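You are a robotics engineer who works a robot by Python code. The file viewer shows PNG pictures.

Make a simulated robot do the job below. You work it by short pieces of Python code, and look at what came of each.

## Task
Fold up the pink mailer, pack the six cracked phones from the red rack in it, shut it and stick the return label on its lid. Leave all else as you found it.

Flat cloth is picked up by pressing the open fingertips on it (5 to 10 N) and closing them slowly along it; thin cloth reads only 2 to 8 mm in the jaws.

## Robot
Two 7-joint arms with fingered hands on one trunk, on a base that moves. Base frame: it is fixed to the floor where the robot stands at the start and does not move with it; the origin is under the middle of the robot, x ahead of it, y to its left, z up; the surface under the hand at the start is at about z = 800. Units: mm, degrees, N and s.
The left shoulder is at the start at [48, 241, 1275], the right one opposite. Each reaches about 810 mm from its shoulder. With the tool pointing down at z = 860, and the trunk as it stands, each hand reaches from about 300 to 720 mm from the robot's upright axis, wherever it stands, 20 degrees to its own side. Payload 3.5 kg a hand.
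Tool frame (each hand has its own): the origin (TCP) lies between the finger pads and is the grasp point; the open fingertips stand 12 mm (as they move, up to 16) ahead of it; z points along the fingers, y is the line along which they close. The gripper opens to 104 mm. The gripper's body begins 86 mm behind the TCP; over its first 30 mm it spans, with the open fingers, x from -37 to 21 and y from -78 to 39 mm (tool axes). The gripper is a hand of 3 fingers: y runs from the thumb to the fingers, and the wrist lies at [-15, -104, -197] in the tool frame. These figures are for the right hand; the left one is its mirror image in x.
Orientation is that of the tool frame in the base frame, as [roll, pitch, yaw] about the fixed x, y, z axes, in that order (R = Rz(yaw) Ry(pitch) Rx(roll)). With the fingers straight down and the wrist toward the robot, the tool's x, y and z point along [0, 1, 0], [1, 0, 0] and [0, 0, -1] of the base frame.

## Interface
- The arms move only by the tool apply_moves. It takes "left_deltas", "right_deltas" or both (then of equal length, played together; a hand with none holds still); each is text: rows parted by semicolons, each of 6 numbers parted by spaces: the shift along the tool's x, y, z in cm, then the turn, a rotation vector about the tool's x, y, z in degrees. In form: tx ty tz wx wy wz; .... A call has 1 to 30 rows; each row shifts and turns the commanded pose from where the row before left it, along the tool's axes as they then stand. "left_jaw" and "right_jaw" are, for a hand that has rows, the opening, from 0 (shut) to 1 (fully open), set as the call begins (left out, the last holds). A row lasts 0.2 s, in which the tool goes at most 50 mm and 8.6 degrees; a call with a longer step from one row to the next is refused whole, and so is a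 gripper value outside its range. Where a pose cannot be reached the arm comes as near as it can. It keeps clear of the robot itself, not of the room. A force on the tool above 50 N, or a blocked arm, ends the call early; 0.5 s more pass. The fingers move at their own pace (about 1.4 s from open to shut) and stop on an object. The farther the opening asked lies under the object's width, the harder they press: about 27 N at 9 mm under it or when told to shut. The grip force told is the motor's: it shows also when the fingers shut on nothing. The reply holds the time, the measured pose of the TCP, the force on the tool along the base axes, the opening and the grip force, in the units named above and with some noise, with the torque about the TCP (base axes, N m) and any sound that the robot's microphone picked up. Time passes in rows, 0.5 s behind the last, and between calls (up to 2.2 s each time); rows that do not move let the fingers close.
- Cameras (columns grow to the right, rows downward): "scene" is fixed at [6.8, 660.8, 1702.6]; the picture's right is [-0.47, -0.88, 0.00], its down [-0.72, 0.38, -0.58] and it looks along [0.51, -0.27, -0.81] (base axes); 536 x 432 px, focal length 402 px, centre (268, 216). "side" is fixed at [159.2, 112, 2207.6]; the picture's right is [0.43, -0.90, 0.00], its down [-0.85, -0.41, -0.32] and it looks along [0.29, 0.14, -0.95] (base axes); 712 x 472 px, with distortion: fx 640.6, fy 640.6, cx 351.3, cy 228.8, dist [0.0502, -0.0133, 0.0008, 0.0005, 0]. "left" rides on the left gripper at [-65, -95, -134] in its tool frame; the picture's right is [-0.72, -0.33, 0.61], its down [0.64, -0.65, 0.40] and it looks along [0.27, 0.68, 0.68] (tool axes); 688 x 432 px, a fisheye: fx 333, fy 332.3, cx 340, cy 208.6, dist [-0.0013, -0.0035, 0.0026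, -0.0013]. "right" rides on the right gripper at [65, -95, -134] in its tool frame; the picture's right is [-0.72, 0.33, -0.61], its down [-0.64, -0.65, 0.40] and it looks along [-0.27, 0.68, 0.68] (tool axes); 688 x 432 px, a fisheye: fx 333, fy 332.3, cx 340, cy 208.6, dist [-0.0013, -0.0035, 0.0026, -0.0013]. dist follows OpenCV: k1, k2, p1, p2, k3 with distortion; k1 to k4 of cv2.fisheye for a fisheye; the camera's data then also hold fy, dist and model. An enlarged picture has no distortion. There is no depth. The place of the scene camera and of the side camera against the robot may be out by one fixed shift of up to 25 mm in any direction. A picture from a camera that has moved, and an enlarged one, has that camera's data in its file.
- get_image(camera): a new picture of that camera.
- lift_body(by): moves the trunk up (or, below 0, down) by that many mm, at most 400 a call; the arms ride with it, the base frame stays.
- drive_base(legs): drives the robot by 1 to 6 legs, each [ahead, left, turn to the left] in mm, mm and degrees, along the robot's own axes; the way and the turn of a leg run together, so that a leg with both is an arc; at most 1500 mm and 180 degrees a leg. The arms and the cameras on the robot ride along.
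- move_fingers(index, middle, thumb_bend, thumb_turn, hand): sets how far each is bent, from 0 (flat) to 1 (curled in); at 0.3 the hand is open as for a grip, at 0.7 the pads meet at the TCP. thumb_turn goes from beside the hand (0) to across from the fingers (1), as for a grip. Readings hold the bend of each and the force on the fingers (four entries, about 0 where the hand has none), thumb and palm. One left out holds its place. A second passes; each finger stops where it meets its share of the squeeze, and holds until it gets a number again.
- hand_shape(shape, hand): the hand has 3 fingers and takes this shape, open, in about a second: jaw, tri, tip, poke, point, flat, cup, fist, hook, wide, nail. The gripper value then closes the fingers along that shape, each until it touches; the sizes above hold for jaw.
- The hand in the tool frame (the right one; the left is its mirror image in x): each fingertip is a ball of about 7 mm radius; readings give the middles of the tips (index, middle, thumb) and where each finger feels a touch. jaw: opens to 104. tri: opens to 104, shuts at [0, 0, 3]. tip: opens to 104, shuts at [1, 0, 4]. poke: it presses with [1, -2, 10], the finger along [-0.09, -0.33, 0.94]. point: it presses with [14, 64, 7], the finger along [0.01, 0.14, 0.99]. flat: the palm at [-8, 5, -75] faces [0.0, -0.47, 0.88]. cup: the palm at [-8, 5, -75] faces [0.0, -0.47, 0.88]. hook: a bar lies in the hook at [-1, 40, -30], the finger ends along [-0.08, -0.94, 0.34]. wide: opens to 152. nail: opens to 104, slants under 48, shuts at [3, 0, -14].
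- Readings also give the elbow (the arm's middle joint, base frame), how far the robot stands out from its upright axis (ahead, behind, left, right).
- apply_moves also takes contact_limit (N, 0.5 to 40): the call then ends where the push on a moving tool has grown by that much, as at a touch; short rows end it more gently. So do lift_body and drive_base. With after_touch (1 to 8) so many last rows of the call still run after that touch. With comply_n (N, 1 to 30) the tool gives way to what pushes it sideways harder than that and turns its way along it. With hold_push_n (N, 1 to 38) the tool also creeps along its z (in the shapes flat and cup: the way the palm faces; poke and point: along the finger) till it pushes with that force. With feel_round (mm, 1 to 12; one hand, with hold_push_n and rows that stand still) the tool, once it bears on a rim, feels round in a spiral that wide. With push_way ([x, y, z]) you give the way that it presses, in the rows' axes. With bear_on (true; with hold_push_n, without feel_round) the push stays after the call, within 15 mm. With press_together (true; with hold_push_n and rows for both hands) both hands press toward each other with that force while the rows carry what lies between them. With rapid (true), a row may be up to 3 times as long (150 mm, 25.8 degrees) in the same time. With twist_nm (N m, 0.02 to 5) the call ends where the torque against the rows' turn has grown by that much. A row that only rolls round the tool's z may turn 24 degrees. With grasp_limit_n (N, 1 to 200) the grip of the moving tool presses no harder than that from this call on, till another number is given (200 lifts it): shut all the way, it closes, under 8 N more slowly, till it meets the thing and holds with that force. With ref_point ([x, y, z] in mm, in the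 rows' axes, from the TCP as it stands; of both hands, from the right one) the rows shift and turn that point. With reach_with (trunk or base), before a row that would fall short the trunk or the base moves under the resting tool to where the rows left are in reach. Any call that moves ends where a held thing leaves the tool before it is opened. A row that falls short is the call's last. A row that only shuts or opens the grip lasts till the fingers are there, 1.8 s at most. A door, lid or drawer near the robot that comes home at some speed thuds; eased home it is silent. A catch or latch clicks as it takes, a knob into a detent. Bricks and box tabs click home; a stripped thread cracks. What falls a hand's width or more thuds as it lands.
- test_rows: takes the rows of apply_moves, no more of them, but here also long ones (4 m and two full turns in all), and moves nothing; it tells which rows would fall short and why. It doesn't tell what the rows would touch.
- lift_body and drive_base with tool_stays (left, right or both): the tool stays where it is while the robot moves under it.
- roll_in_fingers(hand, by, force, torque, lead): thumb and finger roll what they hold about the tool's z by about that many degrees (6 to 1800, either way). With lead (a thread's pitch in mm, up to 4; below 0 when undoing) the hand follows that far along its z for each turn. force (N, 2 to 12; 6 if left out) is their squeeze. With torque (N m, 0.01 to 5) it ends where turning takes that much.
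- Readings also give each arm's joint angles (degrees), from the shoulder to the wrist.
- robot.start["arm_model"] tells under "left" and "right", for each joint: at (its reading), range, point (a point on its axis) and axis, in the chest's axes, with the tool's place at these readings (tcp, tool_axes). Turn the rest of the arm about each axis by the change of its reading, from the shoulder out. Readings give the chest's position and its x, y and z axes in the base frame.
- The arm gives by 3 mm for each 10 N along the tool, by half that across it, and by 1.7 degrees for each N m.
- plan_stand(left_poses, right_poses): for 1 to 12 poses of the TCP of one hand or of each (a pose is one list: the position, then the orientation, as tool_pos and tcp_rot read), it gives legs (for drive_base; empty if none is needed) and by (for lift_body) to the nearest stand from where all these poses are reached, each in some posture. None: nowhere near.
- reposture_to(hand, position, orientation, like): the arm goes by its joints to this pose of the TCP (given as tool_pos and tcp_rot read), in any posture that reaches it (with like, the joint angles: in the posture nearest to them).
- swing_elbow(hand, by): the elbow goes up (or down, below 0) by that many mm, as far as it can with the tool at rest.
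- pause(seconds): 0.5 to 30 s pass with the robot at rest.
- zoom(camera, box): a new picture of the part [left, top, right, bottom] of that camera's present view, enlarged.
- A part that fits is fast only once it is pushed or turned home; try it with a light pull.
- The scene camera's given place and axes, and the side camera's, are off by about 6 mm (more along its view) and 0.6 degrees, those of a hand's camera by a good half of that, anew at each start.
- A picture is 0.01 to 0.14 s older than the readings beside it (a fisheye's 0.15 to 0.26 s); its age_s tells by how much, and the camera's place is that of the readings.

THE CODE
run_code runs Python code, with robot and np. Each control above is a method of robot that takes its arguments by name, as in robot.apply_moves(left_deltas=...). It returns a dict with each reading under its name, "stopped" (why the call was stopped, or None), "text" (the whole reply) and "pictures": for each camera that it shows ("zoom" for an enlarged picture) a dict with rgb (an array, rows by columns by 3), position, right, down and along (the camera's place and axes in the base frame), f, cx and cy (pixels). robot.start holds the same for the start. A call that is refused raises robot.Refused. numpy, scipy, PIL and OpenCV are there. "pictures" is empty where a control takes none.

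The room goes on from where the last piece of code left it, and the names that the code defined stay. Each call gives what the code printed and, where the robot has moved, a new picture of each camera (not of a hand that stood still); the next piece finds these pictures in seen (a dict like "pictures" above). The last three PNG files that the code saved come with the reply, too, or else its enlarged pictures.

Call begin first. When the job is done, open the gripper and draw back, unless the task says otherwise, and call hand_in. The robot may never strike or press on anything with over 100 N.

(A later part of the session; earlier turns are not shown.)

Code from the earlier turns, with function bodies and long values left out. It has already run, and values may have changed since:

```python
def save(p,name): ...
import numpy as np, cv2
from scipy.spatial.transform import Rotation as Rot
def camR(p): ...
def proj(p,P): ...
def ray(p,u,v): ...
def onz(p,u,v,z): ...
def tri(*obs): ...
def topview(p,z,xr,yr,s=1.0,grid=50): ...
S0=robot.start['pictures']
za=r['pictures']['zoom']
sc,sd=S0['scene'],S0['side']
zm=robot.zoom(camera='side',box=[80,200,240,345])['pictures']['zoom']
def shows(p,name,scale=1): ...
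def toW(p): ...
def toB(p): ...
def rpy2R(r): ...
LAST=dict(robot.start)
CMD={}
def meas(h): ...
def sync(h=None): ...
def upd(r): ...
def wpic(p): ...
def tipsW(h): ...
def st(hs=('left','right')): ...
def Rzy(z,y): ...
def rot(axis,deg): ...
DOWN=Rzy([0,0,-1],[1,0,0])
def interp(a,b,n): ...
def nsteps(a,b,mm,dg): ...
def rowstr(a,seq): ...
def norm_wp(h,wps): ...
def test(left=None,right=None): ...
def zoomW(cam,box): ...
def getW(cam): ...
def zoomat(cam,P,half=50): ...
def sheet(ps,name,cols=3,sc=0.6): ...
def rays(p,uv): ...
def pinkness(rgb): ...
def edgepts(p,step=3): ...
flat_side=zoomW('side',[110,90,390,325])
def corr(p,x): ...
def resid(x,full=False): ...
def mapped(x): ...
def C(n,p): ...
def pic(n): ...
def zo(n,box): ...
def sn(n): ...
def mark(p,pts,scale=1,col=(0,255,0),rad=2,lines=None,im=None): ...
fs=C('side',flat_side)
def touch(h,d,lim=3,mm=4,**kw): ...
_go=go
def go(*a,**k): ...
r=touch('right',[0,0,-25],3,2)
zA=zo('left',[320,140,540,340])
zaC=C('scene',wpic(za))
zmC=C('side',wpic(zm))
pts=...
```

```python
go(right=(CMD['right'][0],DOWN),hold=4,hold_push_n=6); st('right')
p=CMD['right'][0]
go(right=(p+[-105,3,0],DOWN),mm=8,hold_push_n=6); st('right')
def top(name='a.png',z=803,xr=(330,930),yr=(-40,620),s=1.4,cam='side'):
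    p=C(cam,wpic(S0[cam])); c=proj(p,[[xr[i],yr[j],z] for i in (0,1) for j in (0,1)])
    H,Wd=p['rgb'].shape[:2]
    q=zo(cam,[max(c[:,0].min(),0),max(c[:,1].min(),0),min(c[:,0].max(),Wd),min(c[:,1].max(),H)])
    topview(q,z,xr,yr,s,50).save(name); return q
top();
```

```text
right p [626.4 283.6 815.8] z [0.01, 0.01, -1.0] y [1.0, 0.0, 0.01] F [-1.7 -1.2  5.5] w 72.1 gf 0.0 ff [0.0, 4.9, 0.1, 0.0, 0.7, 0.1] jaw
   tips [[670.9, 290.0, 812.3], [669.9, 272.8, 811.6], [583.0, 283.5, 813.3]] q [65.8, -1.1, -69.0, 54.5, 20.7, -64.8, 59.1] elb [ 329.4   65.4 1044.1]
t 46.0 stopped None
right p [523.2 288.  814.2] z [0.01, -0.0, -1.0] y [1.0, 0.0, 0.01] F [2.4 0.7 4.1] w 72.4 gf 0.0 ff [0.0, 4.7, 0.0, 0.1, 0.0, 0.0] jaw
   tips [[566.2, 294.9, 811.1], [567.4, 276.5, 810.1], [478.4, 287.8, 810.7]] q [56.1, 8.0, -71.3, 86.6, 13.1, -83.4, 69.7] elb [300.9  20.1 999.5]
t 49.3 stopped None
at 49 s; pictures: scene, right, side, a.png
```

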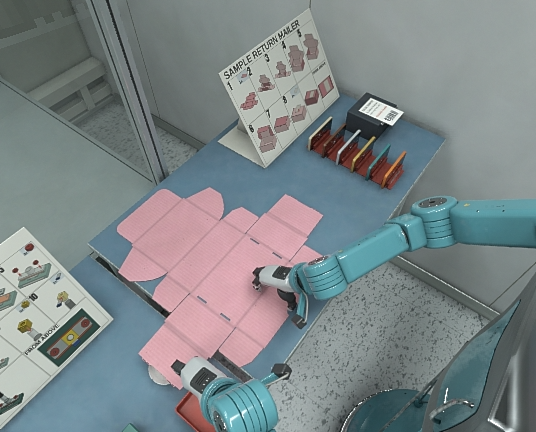

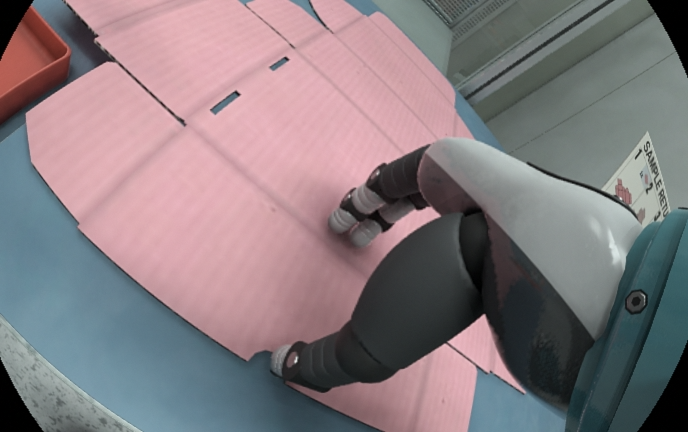

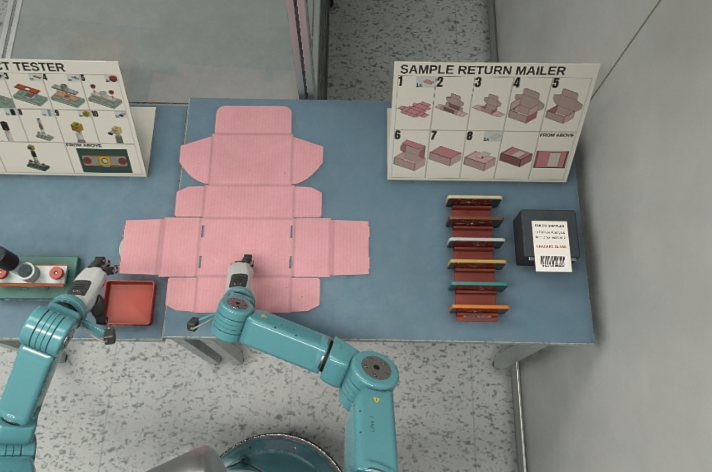

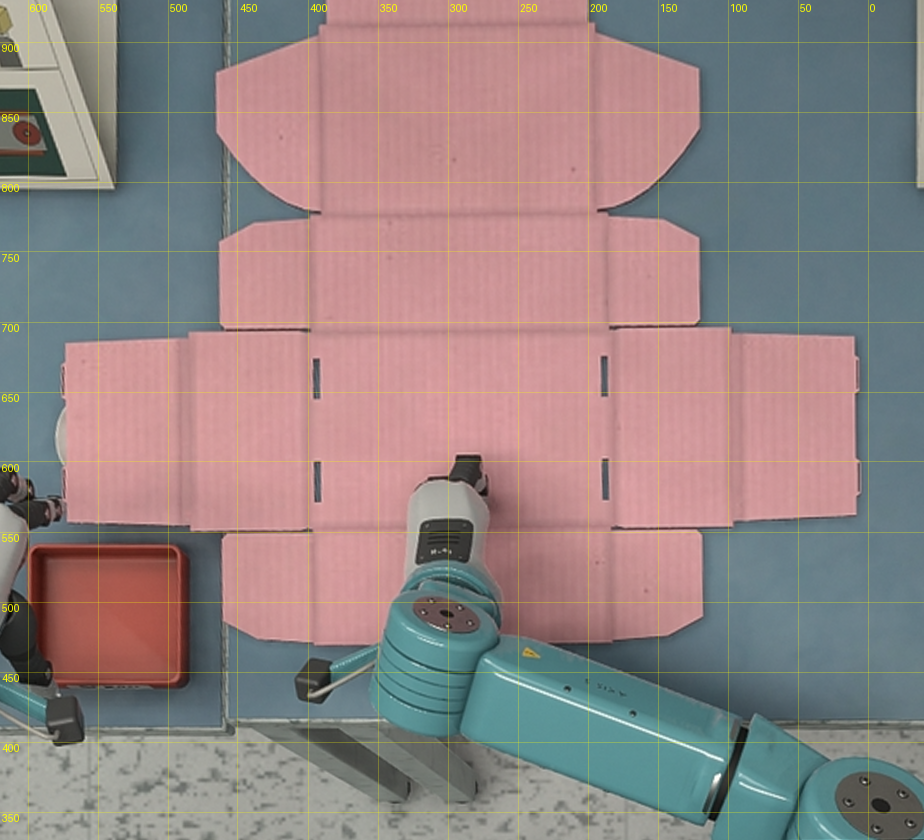

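```python
go(right=(CMD['right'][0]+[0,0,60],DOWN))
go(right=([520,200,900],rot('z',-10)@DOWN))
upd(robot.hand_shape(shape='nail',hand='right'))
ims=[]
for j in (1.0,0.45,0.3,0.1):
    go(right=CMD['right'],right_jaw=j,hold=2); print(j,LAST['right_gripper_width'],LAST['right_fingertips'],LAST['right_bend'])
    z=zo('right',[230,150,450,420]); ims.append(np.array(mark(z,tipsW('right'),rad=3)))
sheet(ims,'a.png',2,0.8)
def zat(cam,P,half=50): return C(cam,zoomat(cam,P,half))
z=zat('scene',meas('right')[0]+[0,0,30],36); mark(z,tipsW('right'),2).save('b.png')
```

```text
dev right [-0.8 -2.6 -3.2]
dev right [-2.4 -0.8 -1.6]
dev right [-2.5 -0.5 -1.8]
1.0 103.9 [[-0.7, 57.8, 2.2], [-9.2, -4.2, -47.5], [-0.6, -59.0, 1.3]] [0.3, 0.93, 0.3, 0.97]
dev right [-2.5 -0.5 -1.8]
0.45 46.5 [[1.3, 29.9, -13.9], [-9.2, -4.2, -47.5], [1.1, -30.3, -15.2]] [0.61, 0.93, 0.39, 1.0]
dev right [-2.4 -0.5 -1.8]
0.3 30.3 [[1.9, 21.6, -14.4], [-9.2, -4.2, -47.5], [1.6, -22.6, -14.3]] [0.7, 0.93, 0.5, 1.0]
dev right [-2.4 -0.5 -1.8]
0.1 9.6 [[3.1, 11.8, -14.1], [-9.2, -4.2, -47.5], [1.5, -13.6, -14.6]] [0.74, 0.93, 0.5, 1.0]
at 58 s; pictures: scene, right, side, a.png, b.png
```

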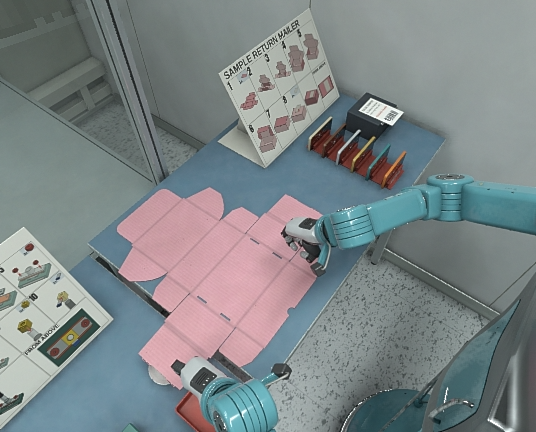

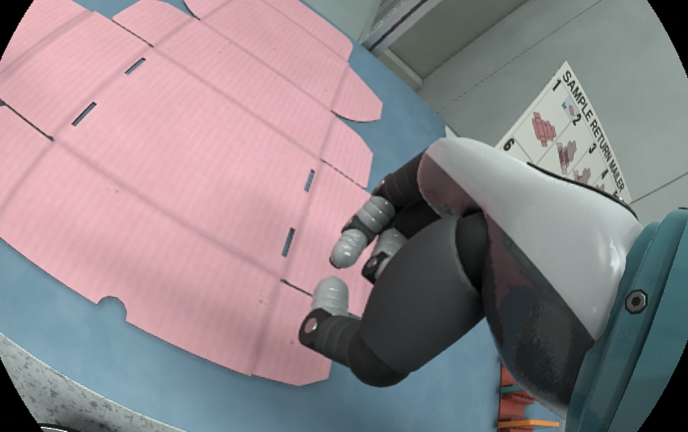

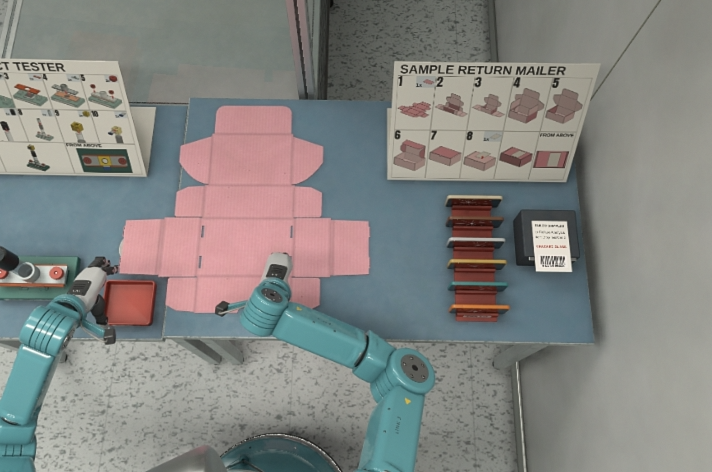

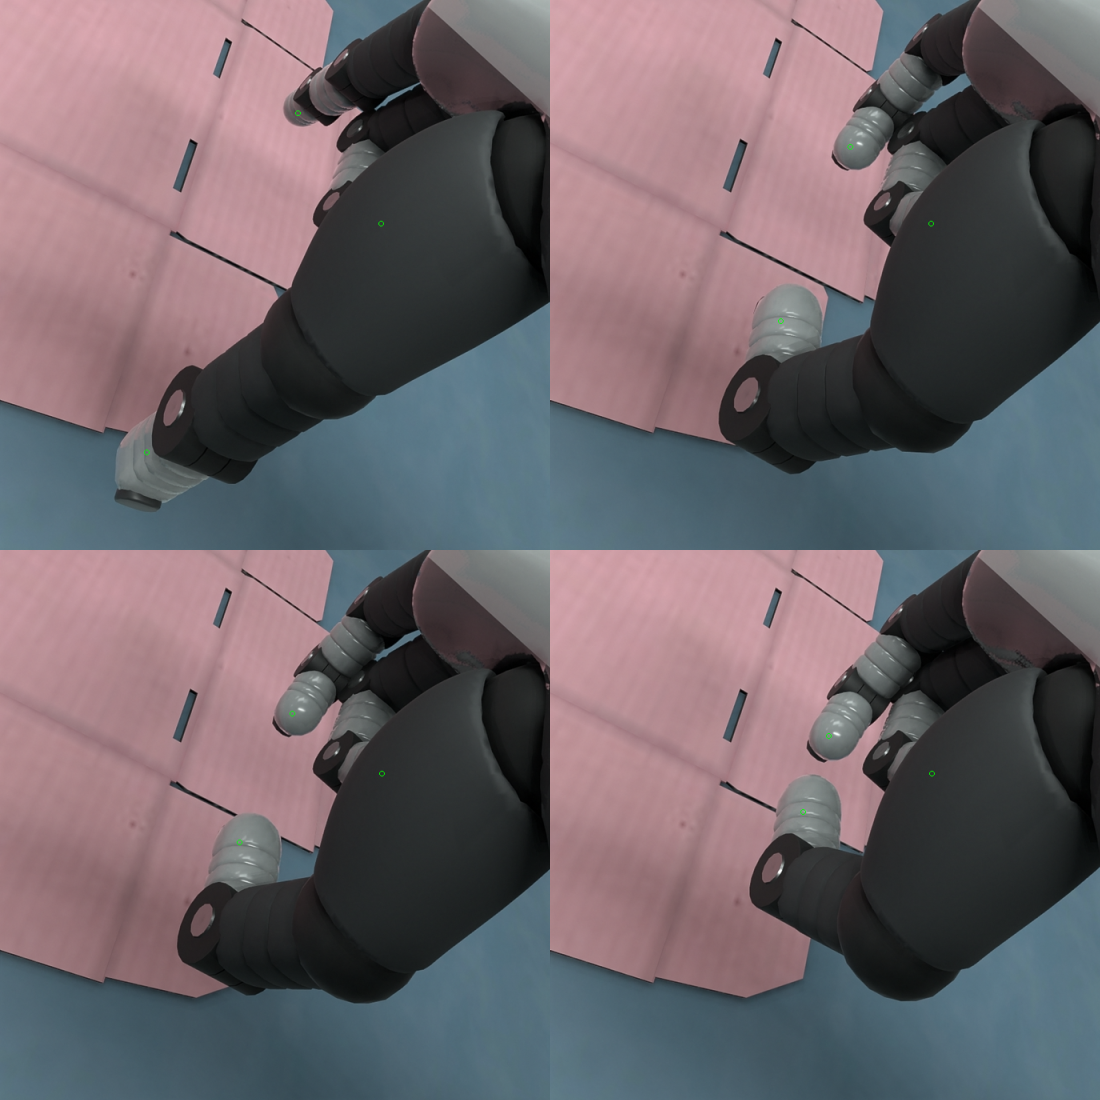

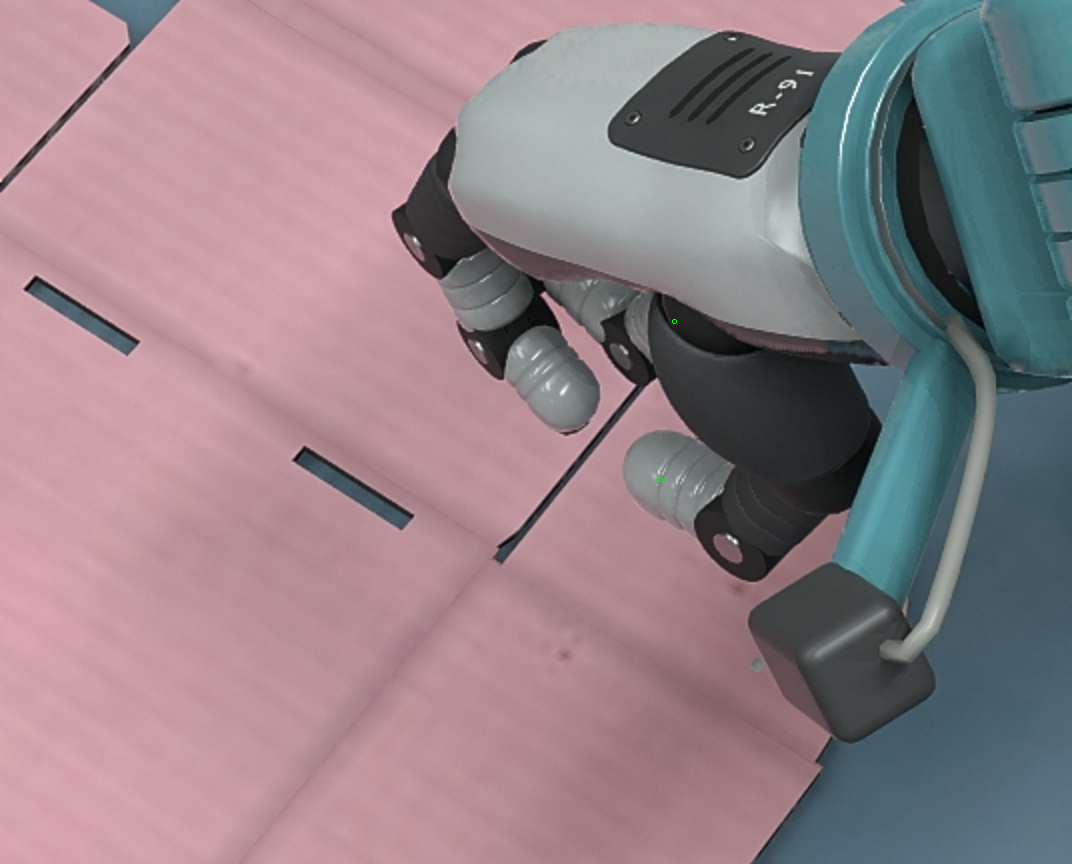

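```python
_go2=go
def go(left=None,right=None,auto=True,**k):
    if auto:
        for h,w in (('left',left),('right',right)):
            if w is not None and np.linalg.norm(LAST[h+'_force'])<2.0 and (np.linalg.norm(meas(h)[0]-CMD[h][0])>0.8 or Rot.from_matrix(meas(h)[1].T@CMD[h][1]).magnitude()>0.008): sync(h)
    return _go2(left=left,right=right,**k)
def drive(a,l,t=0,**k):
    r=upd(robot.drive_base(legs=[[a,l,t]],**k)); 
    if 'tool_stays' not in k: sync()
    b=r['robot x, y, heading']; print('base',toW([b[0],b[1],0])[:2],round(b[2]-24.8,1),r['stopped'])
def fingers(h,**k):
    r=upd(robot.move_fingers(hand=h,**k)); print(h,r[h+'_bend'],r[h+'_fingertips'])
def shape(h,s):
    r=upd(robot.hand_shape(shape=s,hand=h)); print(h,s,r[h+'_bend'],r[h+'_fingertips'])
drive(70,15,-0.7)
go(right=([470,200,880],DOWN),right_jaw=0.45)
fingers('right',index=0.15)
shape('left','poke')
RL=rot('z',-55)@DOWN
go(left=([660,355,860],RL))
st()
```

```text
base [ 63.8 285.2] 0.0 None
right [0.41, 0.93, 0.39, 1.0] [[6.6, 47.8, -3.3], [-9.2, -4.2, -47.5], [0.9, -31.3, -14.2]]
left poke [0.65, 0.91, 1.0, 0.93] [[-0.6, 7.5, 4.9], [8.3, -4.5, -42.8], [-12.1, 1.7, -39.4]]
left p [660.  354.9 860.3] z [0.0, -0.0, -1.0] y [0.57, -0.82, 0.0] F [-0.6 -0.4  0.3] w 0.0 gf 0.0 ff [0.0, 0.1, 0.0, 0.0, 0.1, 0.0] poke
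   tips [[658.3, 353.7, 857.5], [665.2, 363.9, 907.7], [653.5, 354.6, 901.4]] q [53.3, 11.8, -34.3, 73.1, 48.8, -73.0, -25.7] elb [ 367.7  570.3 1001.9]
right p [469.4 201.7 881.5] z [0.0, -0.0, -1.0] y [1.0, -0.0, 0.0] F [-0.1 -0.2  0.7] w 94.4 gf 0.0 ff [0.0, 0.1, 0.1, 0.0, 0.1, 0.0] fingers
   tips [[547.0, 210.1, 888.9], [465.2, 192.5, 929.0], [438.1, 202.7, 895.7]] q [48.7, 28.5, -67.6, 131.1, 14.8, -105.3, 73.8] elb [323.  -76.5 989.4]
t 65.8 stopped None
at 66 s; pictures: scene, right, left, side
```

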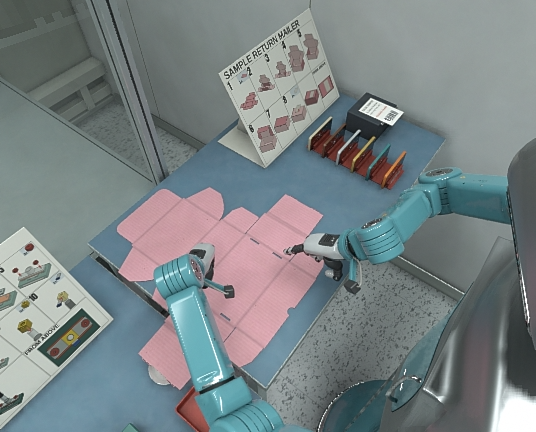

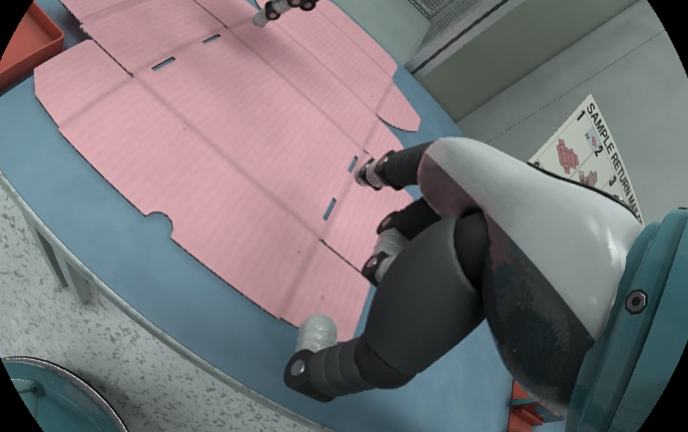

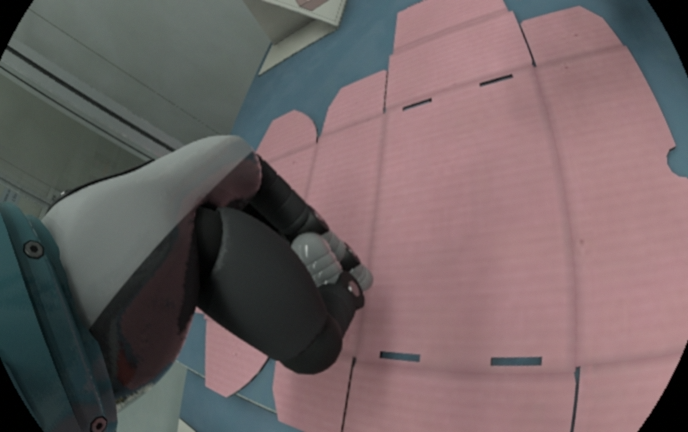

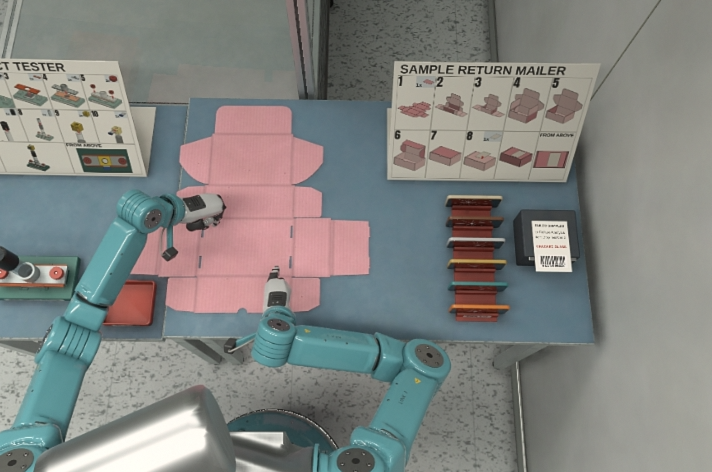

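```python
drive(-40,0)
go(left=([640,360,822],RL))
touch('left',[0,0,-15],2,2)
go(left=CMD['left'],hold=5,hold_push_n=6,bear_on=True,push_way=[0,0,1]); st('left')
def tcp_for(h,i,P,R): return np.asarray(P,float)-R@np.array(LAST[h+'_fingertips'][i])
RT=rot('v',-12)@DOWN; print(RT[:,2])
test(right=[(tcp_for('right',2,[445,235,820],RT),RT)])
go(right=(tcp_for('right',2,[445,235,820],RT),RT))
touch('right',[0,0,-20],1.5,2); st('right'); print(LAST.get('right_touch'),LAST['right_fingertips'])
z=zat('scene',[470,235,810],25); mark(z,tipsW('right'),1.5).save('a.png')
z=zo('right',[230,270,390,420]); mark(z,tipsW('right')).save('b.png')
```

```text
base [ 26.1 280.5] 0.0 None
>> stopped in row 7 (left hand): the force on the tool changed by as much as was asked
left p [640.4 358.4 813.7] z [0.0, -0.01, -1.0] y [0.58, -0.82, 0.01] F [0.2 0.  4.4] w 0.0 gf 0.2 ff [4.4, 0.1, 0.0, 0.0, 0.1, 0.1] poke
   tips [[638.3, 358.8, 811.0], [645.4, 367.7, 861.1], [633.8, 358.3, 854.8]] q [54.4, 8.6, -34.2, 58.6, 50.1, -64.6, -34.7] elb [ 328.9  555.1 1004.6]
t 71.0 stopped None
[ 0.2  0.  -1. ]
every row is in reach
right fingertips at the last pose, as now bent (base frame): [[401.0, 453.0, 835.0], [328.0, 400.0, 858.0], [306.0, 401.0, 820.0]]
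>> stopped in row 8 (right hand): the force on the tool changed by as much as was asked
right p [479.  235.7 801.4] z [0.21, 0.0, -0.98] y [0.98, 0.0, 0.21] F [ 0.1  0.  -0.5] w 94.2 gf 0.1 ff [0.1, 0.0, 0.0, 0.1, 0.1, 0.1] fingers
   tips [[553.3, 244.5, 824.7], [465.1, 226.4, 847.0], [445.7, 236.4, 809.2]] q [44.4, 23.9, -78.1, 112.4, -7.3, -86.4, 79.3] elb [270.4 -53.7 966.2]
t 74.5 stopped stopped in row 8 (right hand): the force on the tool changed by as much as was asked; the commanded pose now lies on the row's line, as far along as the tool got
[None, [-8.4, 45.1, 12.5], None] [[8.5, 77.6, -7.4], [-9.2, -4.2, -47.5], [0.8, -30.9, -14.5]]
at 75 s; pictures: scene, right, left, side, a.png, b.png
```

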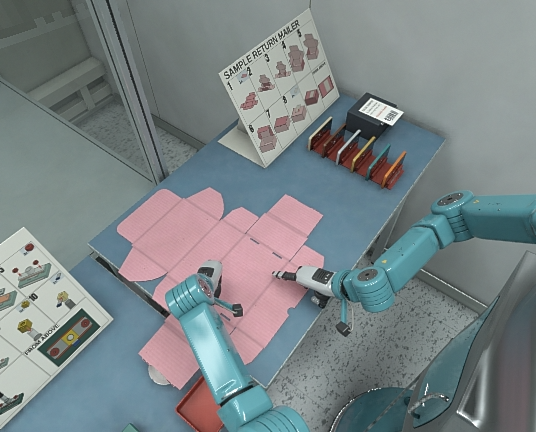

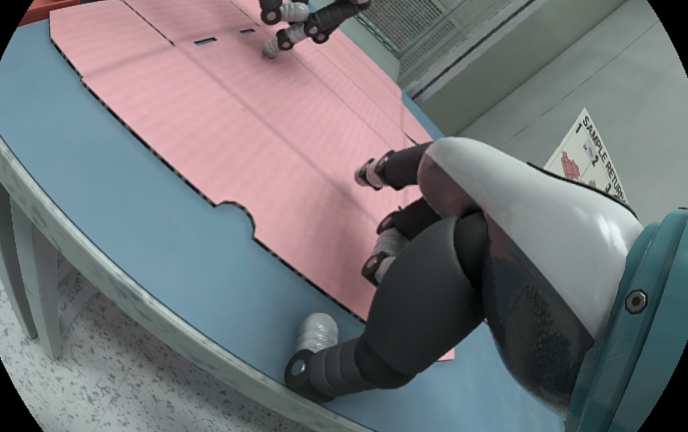

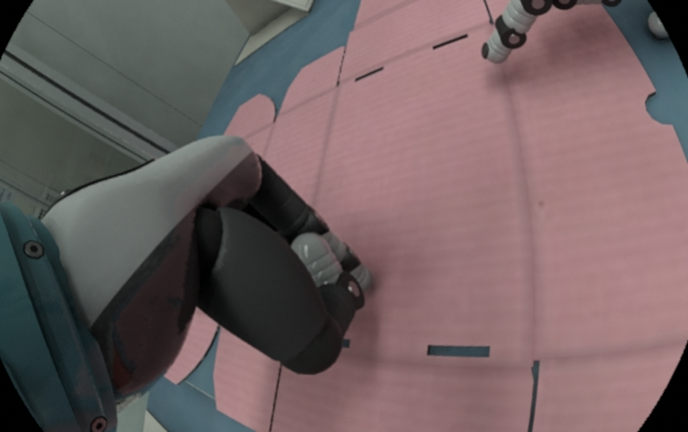

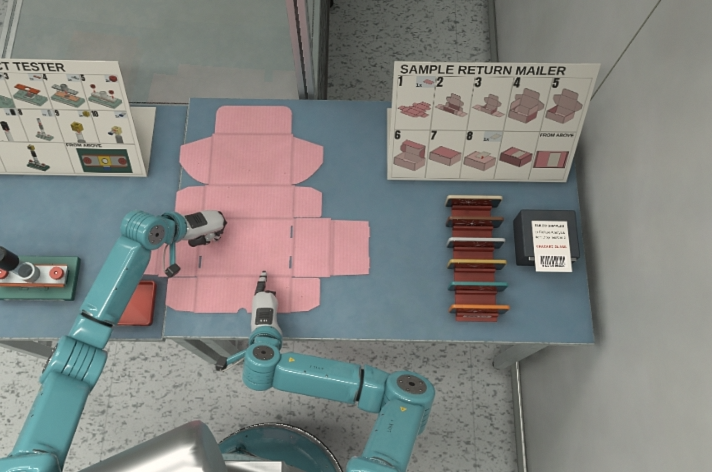

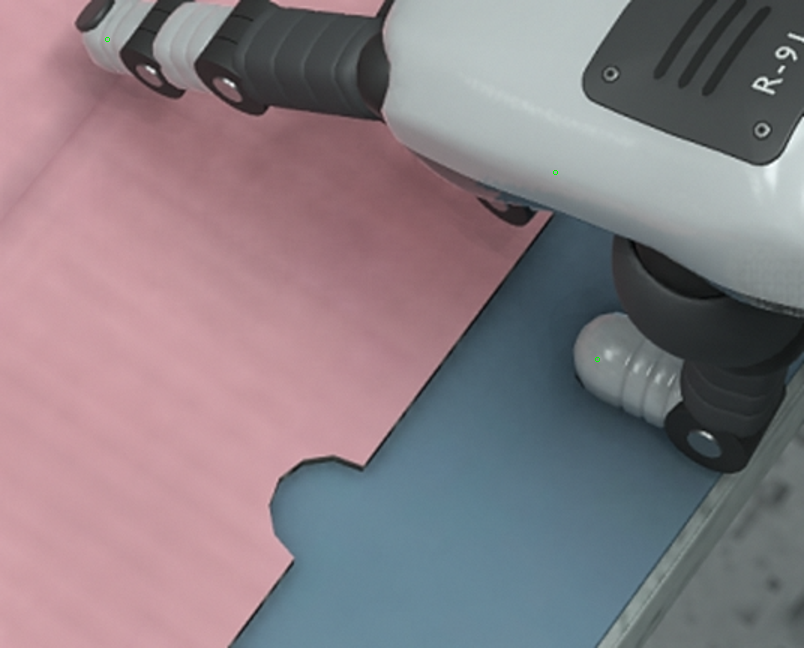

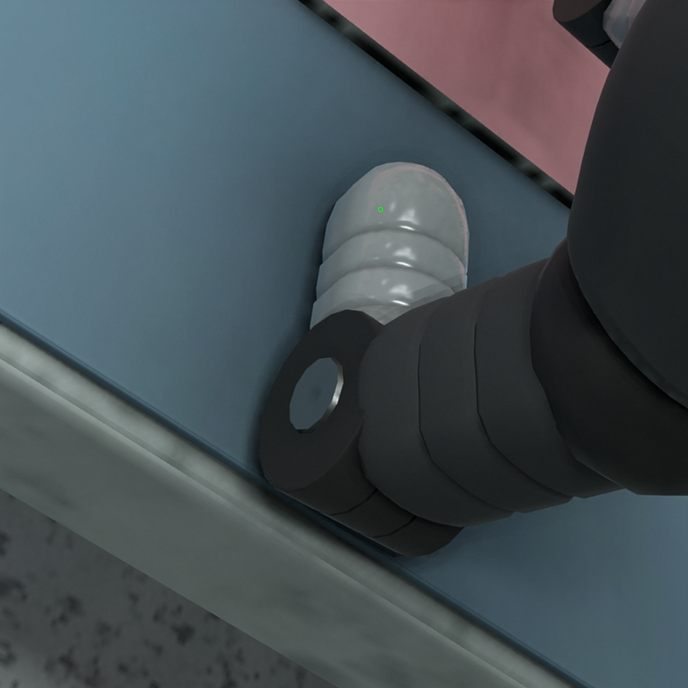

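```python
zs=zat('scene',[470,235,810],25); zr=z
X,e=tri((zs,703/1.5,442/1.5),(zr,318,393)); print(X,e)
d=ray(zr,318,393); o=zr['position']; print(o+d*(245.5-o[1])/d[1]); d=ray(zs,703/1.5,442/1.5); o=zs['position']; print(o+d*(245.5-o[1])/d[1])
d=ray(zr,395,215); o=zr['position']; print('tip',o+d*(236.4-o[1])/d[1])
```

```text
[420.2 240.6 814.9] [0.1545468236253004, 0.1545468236253849]
[415.1 245.5 823.8]
[418.5 245.5 826.2]
tip [443.6 236.4 812.8]
at 75 s; pictures: 098_zoom.png
```

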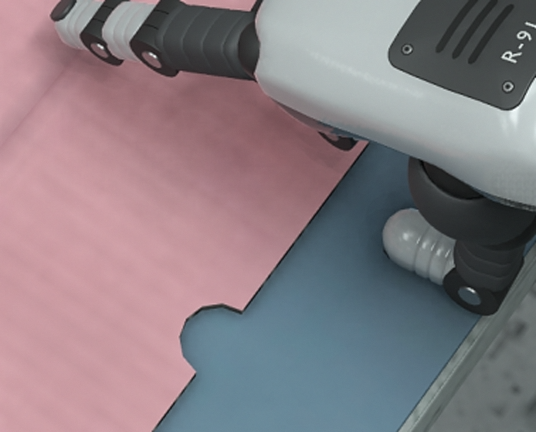

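```python
def dW(h): return (CMD[h][1].T@np.array([0,0,-1.])).round(4).tolist()
def brief(h,i=None):
    print(h,'tip' if i is not None else 'tcp',tipsW(h)[i] if i is not None else meas(h)[0],'F',toW(LAST[h+'_force']),'ff',LAST[h+'_finger forces'],LAST['stopped'] or '')
go(right=(CMD['right'][0]+[10,0,0],None),mm=3,hold=3,hold_push_n=2,push_way=dW('right')); brief('right',2)
ims=[]
for k in range(6):
    go(right=(CMD['right'][0]+[2,0,0],None),mm=1,hold=2,hold_push_n=2,push_way=dW('right'),auto=False); brief('right',2); brief('left',0)
    ims.append(zo('right',[260,270,380,370]))
    if abs(toW(LAST['right_force'])[0])>6: break
sheet(ims,'a.png',3,0.6)
```

```text
right tip [454.  236.9 807.9] F [-1.1 -0.2  2.1] ff [0.1, 0.0, 0.0, 0.1, 2.0, 0.1] 
right tip [457.9 236.6 808. ] F [-0.2 -0.   3.1] ff [0.0, 0.0, 0.1, 0.0, 3.0, 0.1] 
left tip [637.7 358.  812.2] F [ 1.  -0.5  3.6] ff [3.1, 0.0, 0.0, 0.1, 0.1, 0.1] 
right tip [458.5 236.3 808.1] F [0.  1.  1.3] ff [0.0, 0.0, 0.0, 0.0, 1.9, 0.0] 
left tip [631.7 364.1 809.3] F [ 1.2 -1.8  4.1] ff [5.1, 0.0, 0.0, 0.0, 0.0, 0.0] 
right tip [460.6 235.1 807.4] F [-0.6  0.1  1.9] ff [0.1, 0.0, 0.0, 0.1, 2.3, 0.0] 
left tip [631.7 364.  809.3] F [-0.5 -0.1  5.9] ff [5.3, 0.1, 0.0, 0.1, 0.1, 0.0] 
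right tip [463.4 235.9 806.2] F [-0.1 -0.   1.6] ff [0.1, 0.0, 0.0, 0.1, 2.0, 0.1] 
left tip [631.4 364.3 809.2] F [-0.7 -0.6  5.2] ff [5.7, 0.0, 0.1, 0.0, 0.1, 0.0] 
right tip [463.8 235.6 808. ] F [-0.5  0.3  1.2] ff [0.1, 0.1, 0.1, 0.0, 1.8, 0.0] 
left tip [631.4 364.3 809.5] F [-0.8 -0.3  5.6] ff [5.9, 0.0, 0.0, 0.0, 0.1, 0.0] 
right tip [465.9 234.5 808.1] F [-0.8 -0.6  2.6] ff [0.1, 0.0, 0.0, 0.0, 2.8, 0.0] 
left tip [632.5 363.6 812.4] F [-1.5  1.3  6. ] ff [6.1, 0.0, 0.1, 0.0, 0.1, 0.0]
at 83 s; pictures: scene, right, left, side, a.png
```

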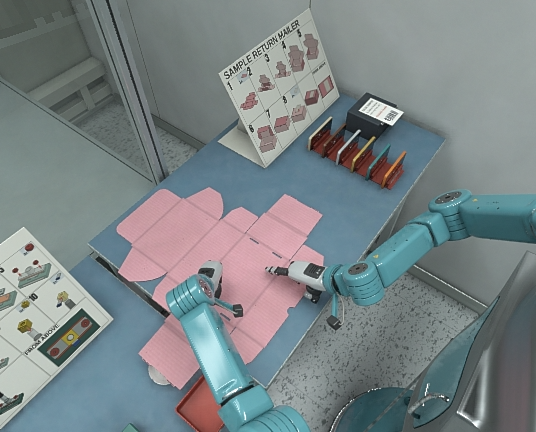

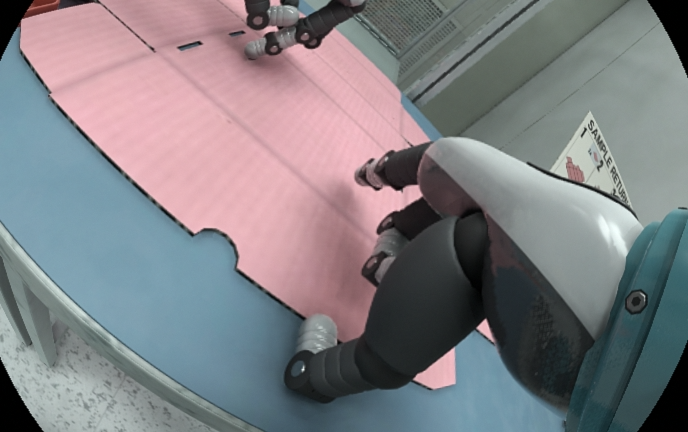

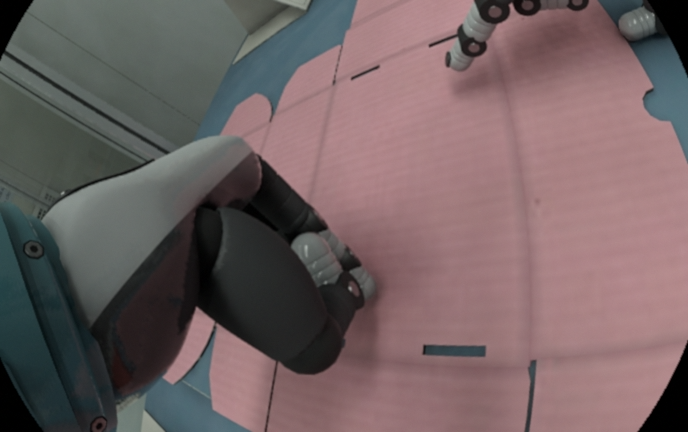

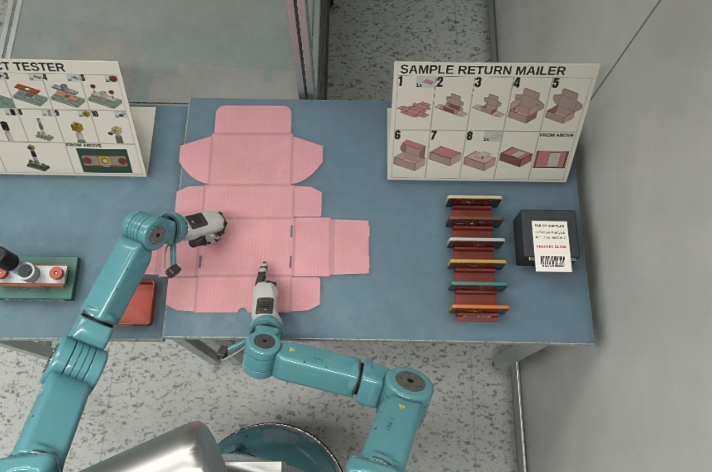

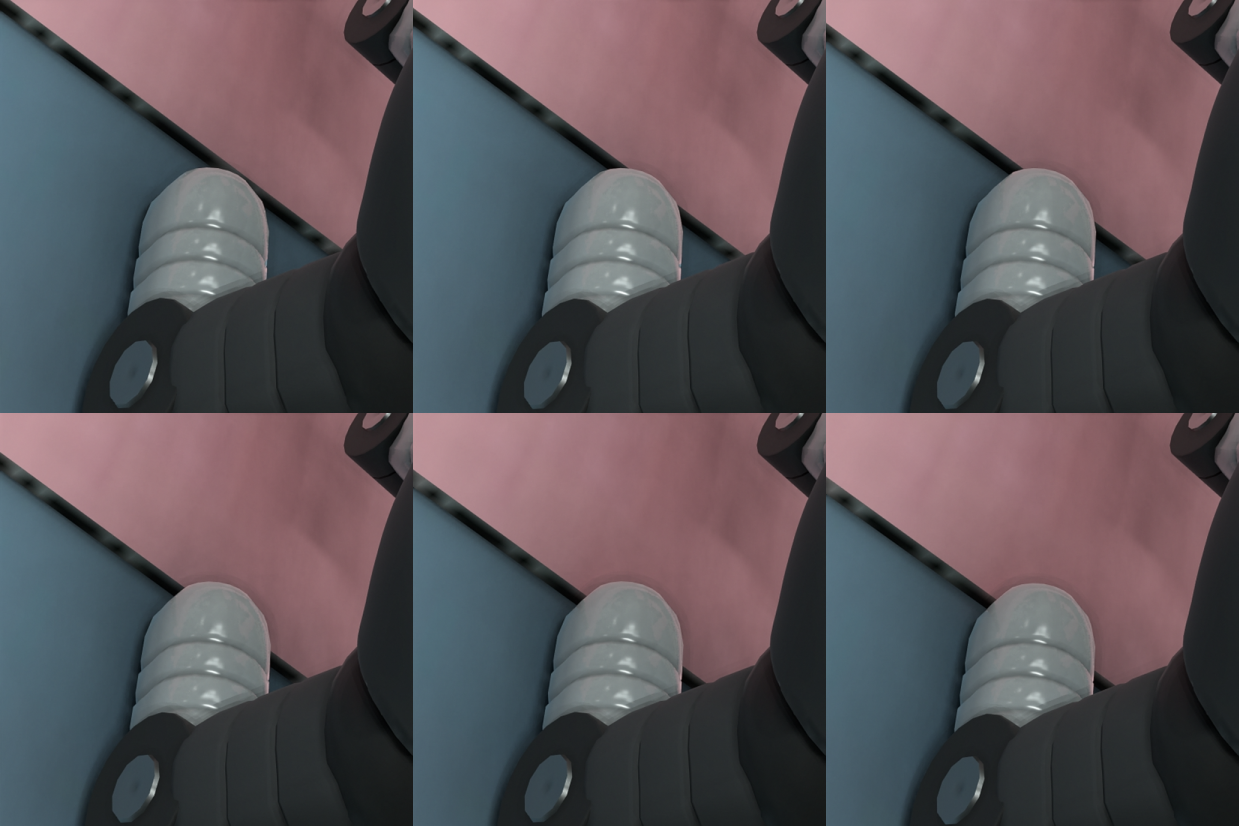

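```python
go(right=(CMD['right'][0]+[2,0,0],None),mm=1,hold=2,hold_push_n=2,push_way=dW('right'),auto=False); brief('right',2); brief('left',0)
ims=[zo('right',[200,230,400,400])]
p=CMD['right'][0]
go(right=(p+[0.7,0,5],None),mm=1.5,hold=2,auto=False); brief('right',2); ims.append(zo('right',[200,230,400,400]))
go(right=(p+[1.5,0,10],None),mm=1.5,hold=2,auto=False); brief('right',2); ims.append(zo('right',[200,230,400,400]))
sheet(ims,'a.png',3,0.6)
```

```text
right tip [468.5 235.1 806.5] F [-2.1  0.2  0. ] ff [0.0, 0.0, 0.0, 0.0, 1.9, 0.1] 
left tip [633.5 362.9 811.1] F [-0.3  0.8  6.2] ff [6.3, 0.1, 0.0, 0.0, 0.0, 0.0] 
right tip [469.7 235.4 811.6] F [-1.1  0.4  0.4] ff [0.1, 0.0, 0.0, 0.0, 1.2, 0.1] 
right tip [470.7 235.7 818.3] F [ 0.6 -0.5 -0.8] ff [0.0, 0.1, 0.0, 0.0, 0.0, 0.0]
at 88 s; pictures: scene, right, side, a.png
```

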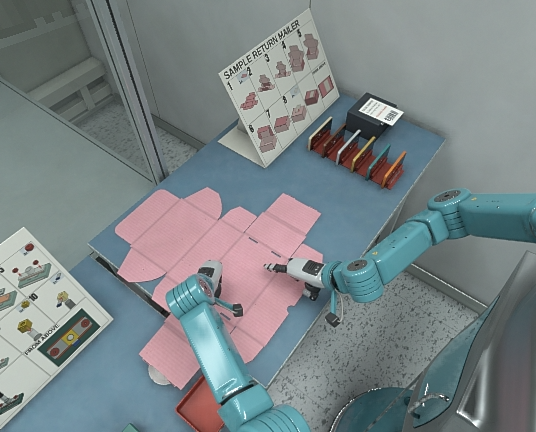

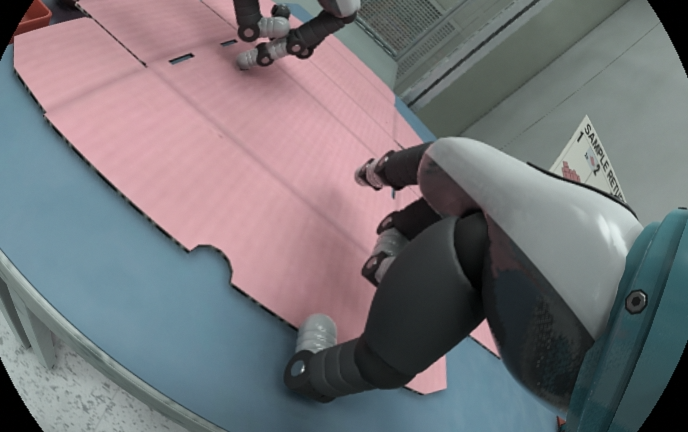

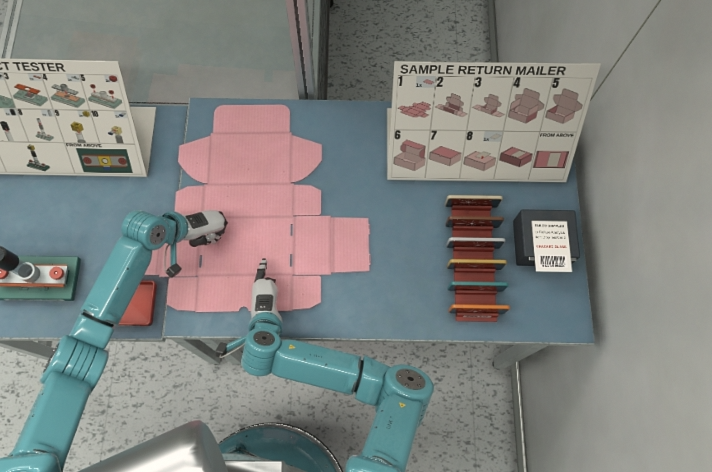

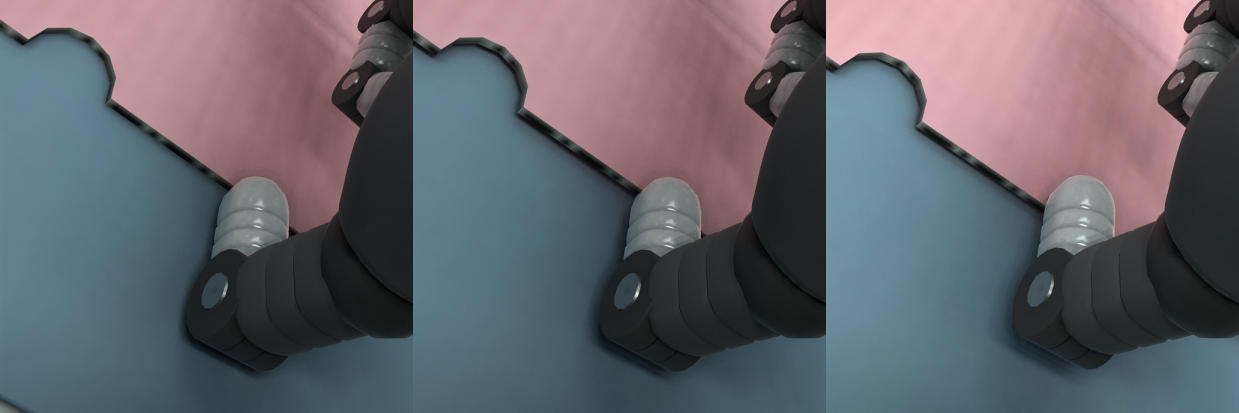

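```python
zs=zat('scene',[475,260,810],25); shows(zs,'a.png',1.5)
zl=zo('left',[560,0,688,140]); save(zl,'b.png')
top('c.png');
```

```text
at 88 s; pictures: a.png, b.png, c.png
```

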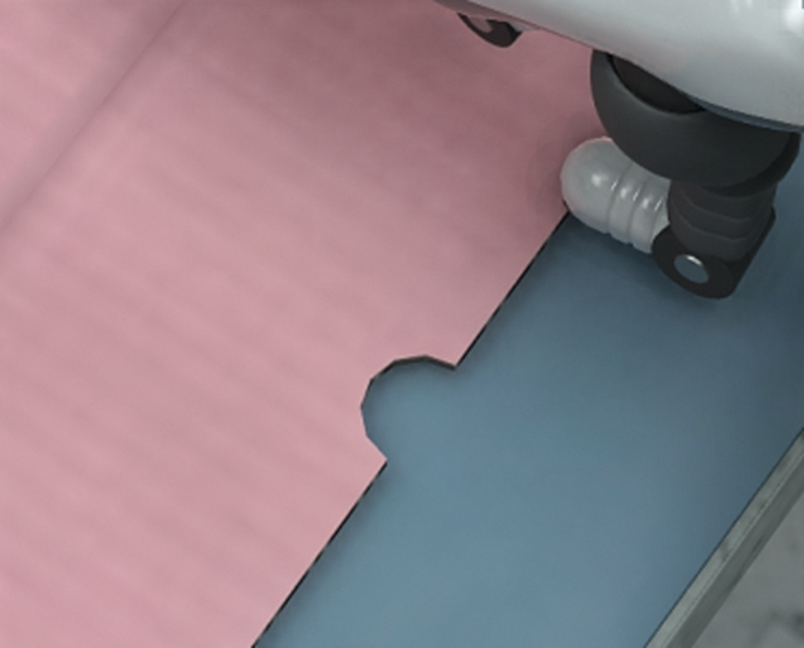

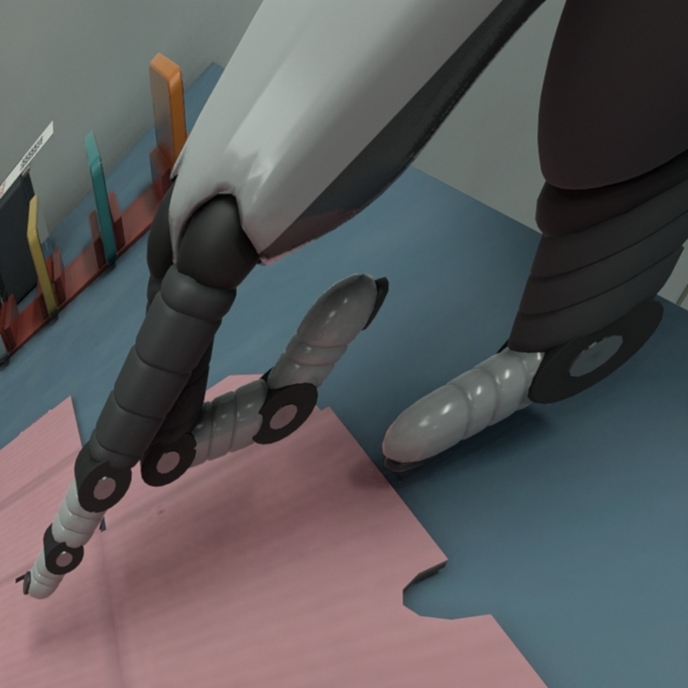

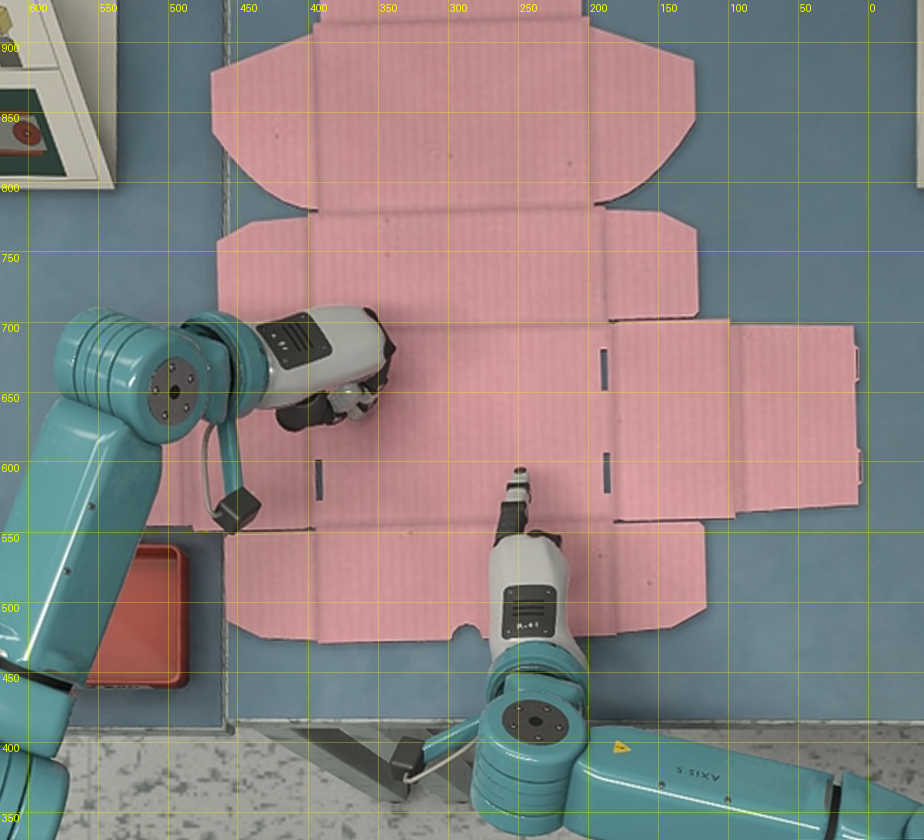

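```python
go(left=(meas('left')[0]+[0,0,60],None),right=(meas('right')[0]+[0,0,60],None))
go(left=([560,520,930],rot('z',-30)@DOWN))
shape('right','flat'); upd(robot.pause(seconds=1)); print(LAST['right_fingertips'],LAST['right_bend'])
RP=rot('v',20)@DOWN
go(right=(tcp_for('right',0,[660,300,850],RP),RP)); st('right')
z=zat('scene',meas('right')[0]+[20,0,30],45); mark(z,tipsW('right'),1.5).save('a.png')
```

```text
dev left [-0.5  2.4 -7.7]
dev left [ 1.6 -2.8 -0.2]
right flat [0.0, 0.02, 0.33, 0.14] [[12.4, 94.3, -21.7], [-11.0, 103.4, -16.3], [50.7, 51.9, -46.2]]
[[12.8, 97.1, -25.6], [-11.9, 105.4, -18.8], [39.3, 56.1, -47.3]] [0.0, 0.0, 0.7, 0.0]
right p [558.  286.4 860.4] z [-0.35, 0.0, -0.94] y [0.94, -0.0, -0.35] F [-0.7  0.1 -0.6] w 0.1 gf 0.0 ff [0.1, 0.0, 0.1, 0.0, 0.1, 0.0] flat
   tips [[653.8, 297.1, 848.2], [663.3, 274.2, 841.6], [627.1, 325.3, 885.6]] q [64.0, 2.2, -58.6, 72.4, 34.1, -93.2, 53.4] elb [ 356.4   58.3 1039.5]
t 93.9 stopped None
at 94 s; pictures: scene, right, left, side, a.png
```

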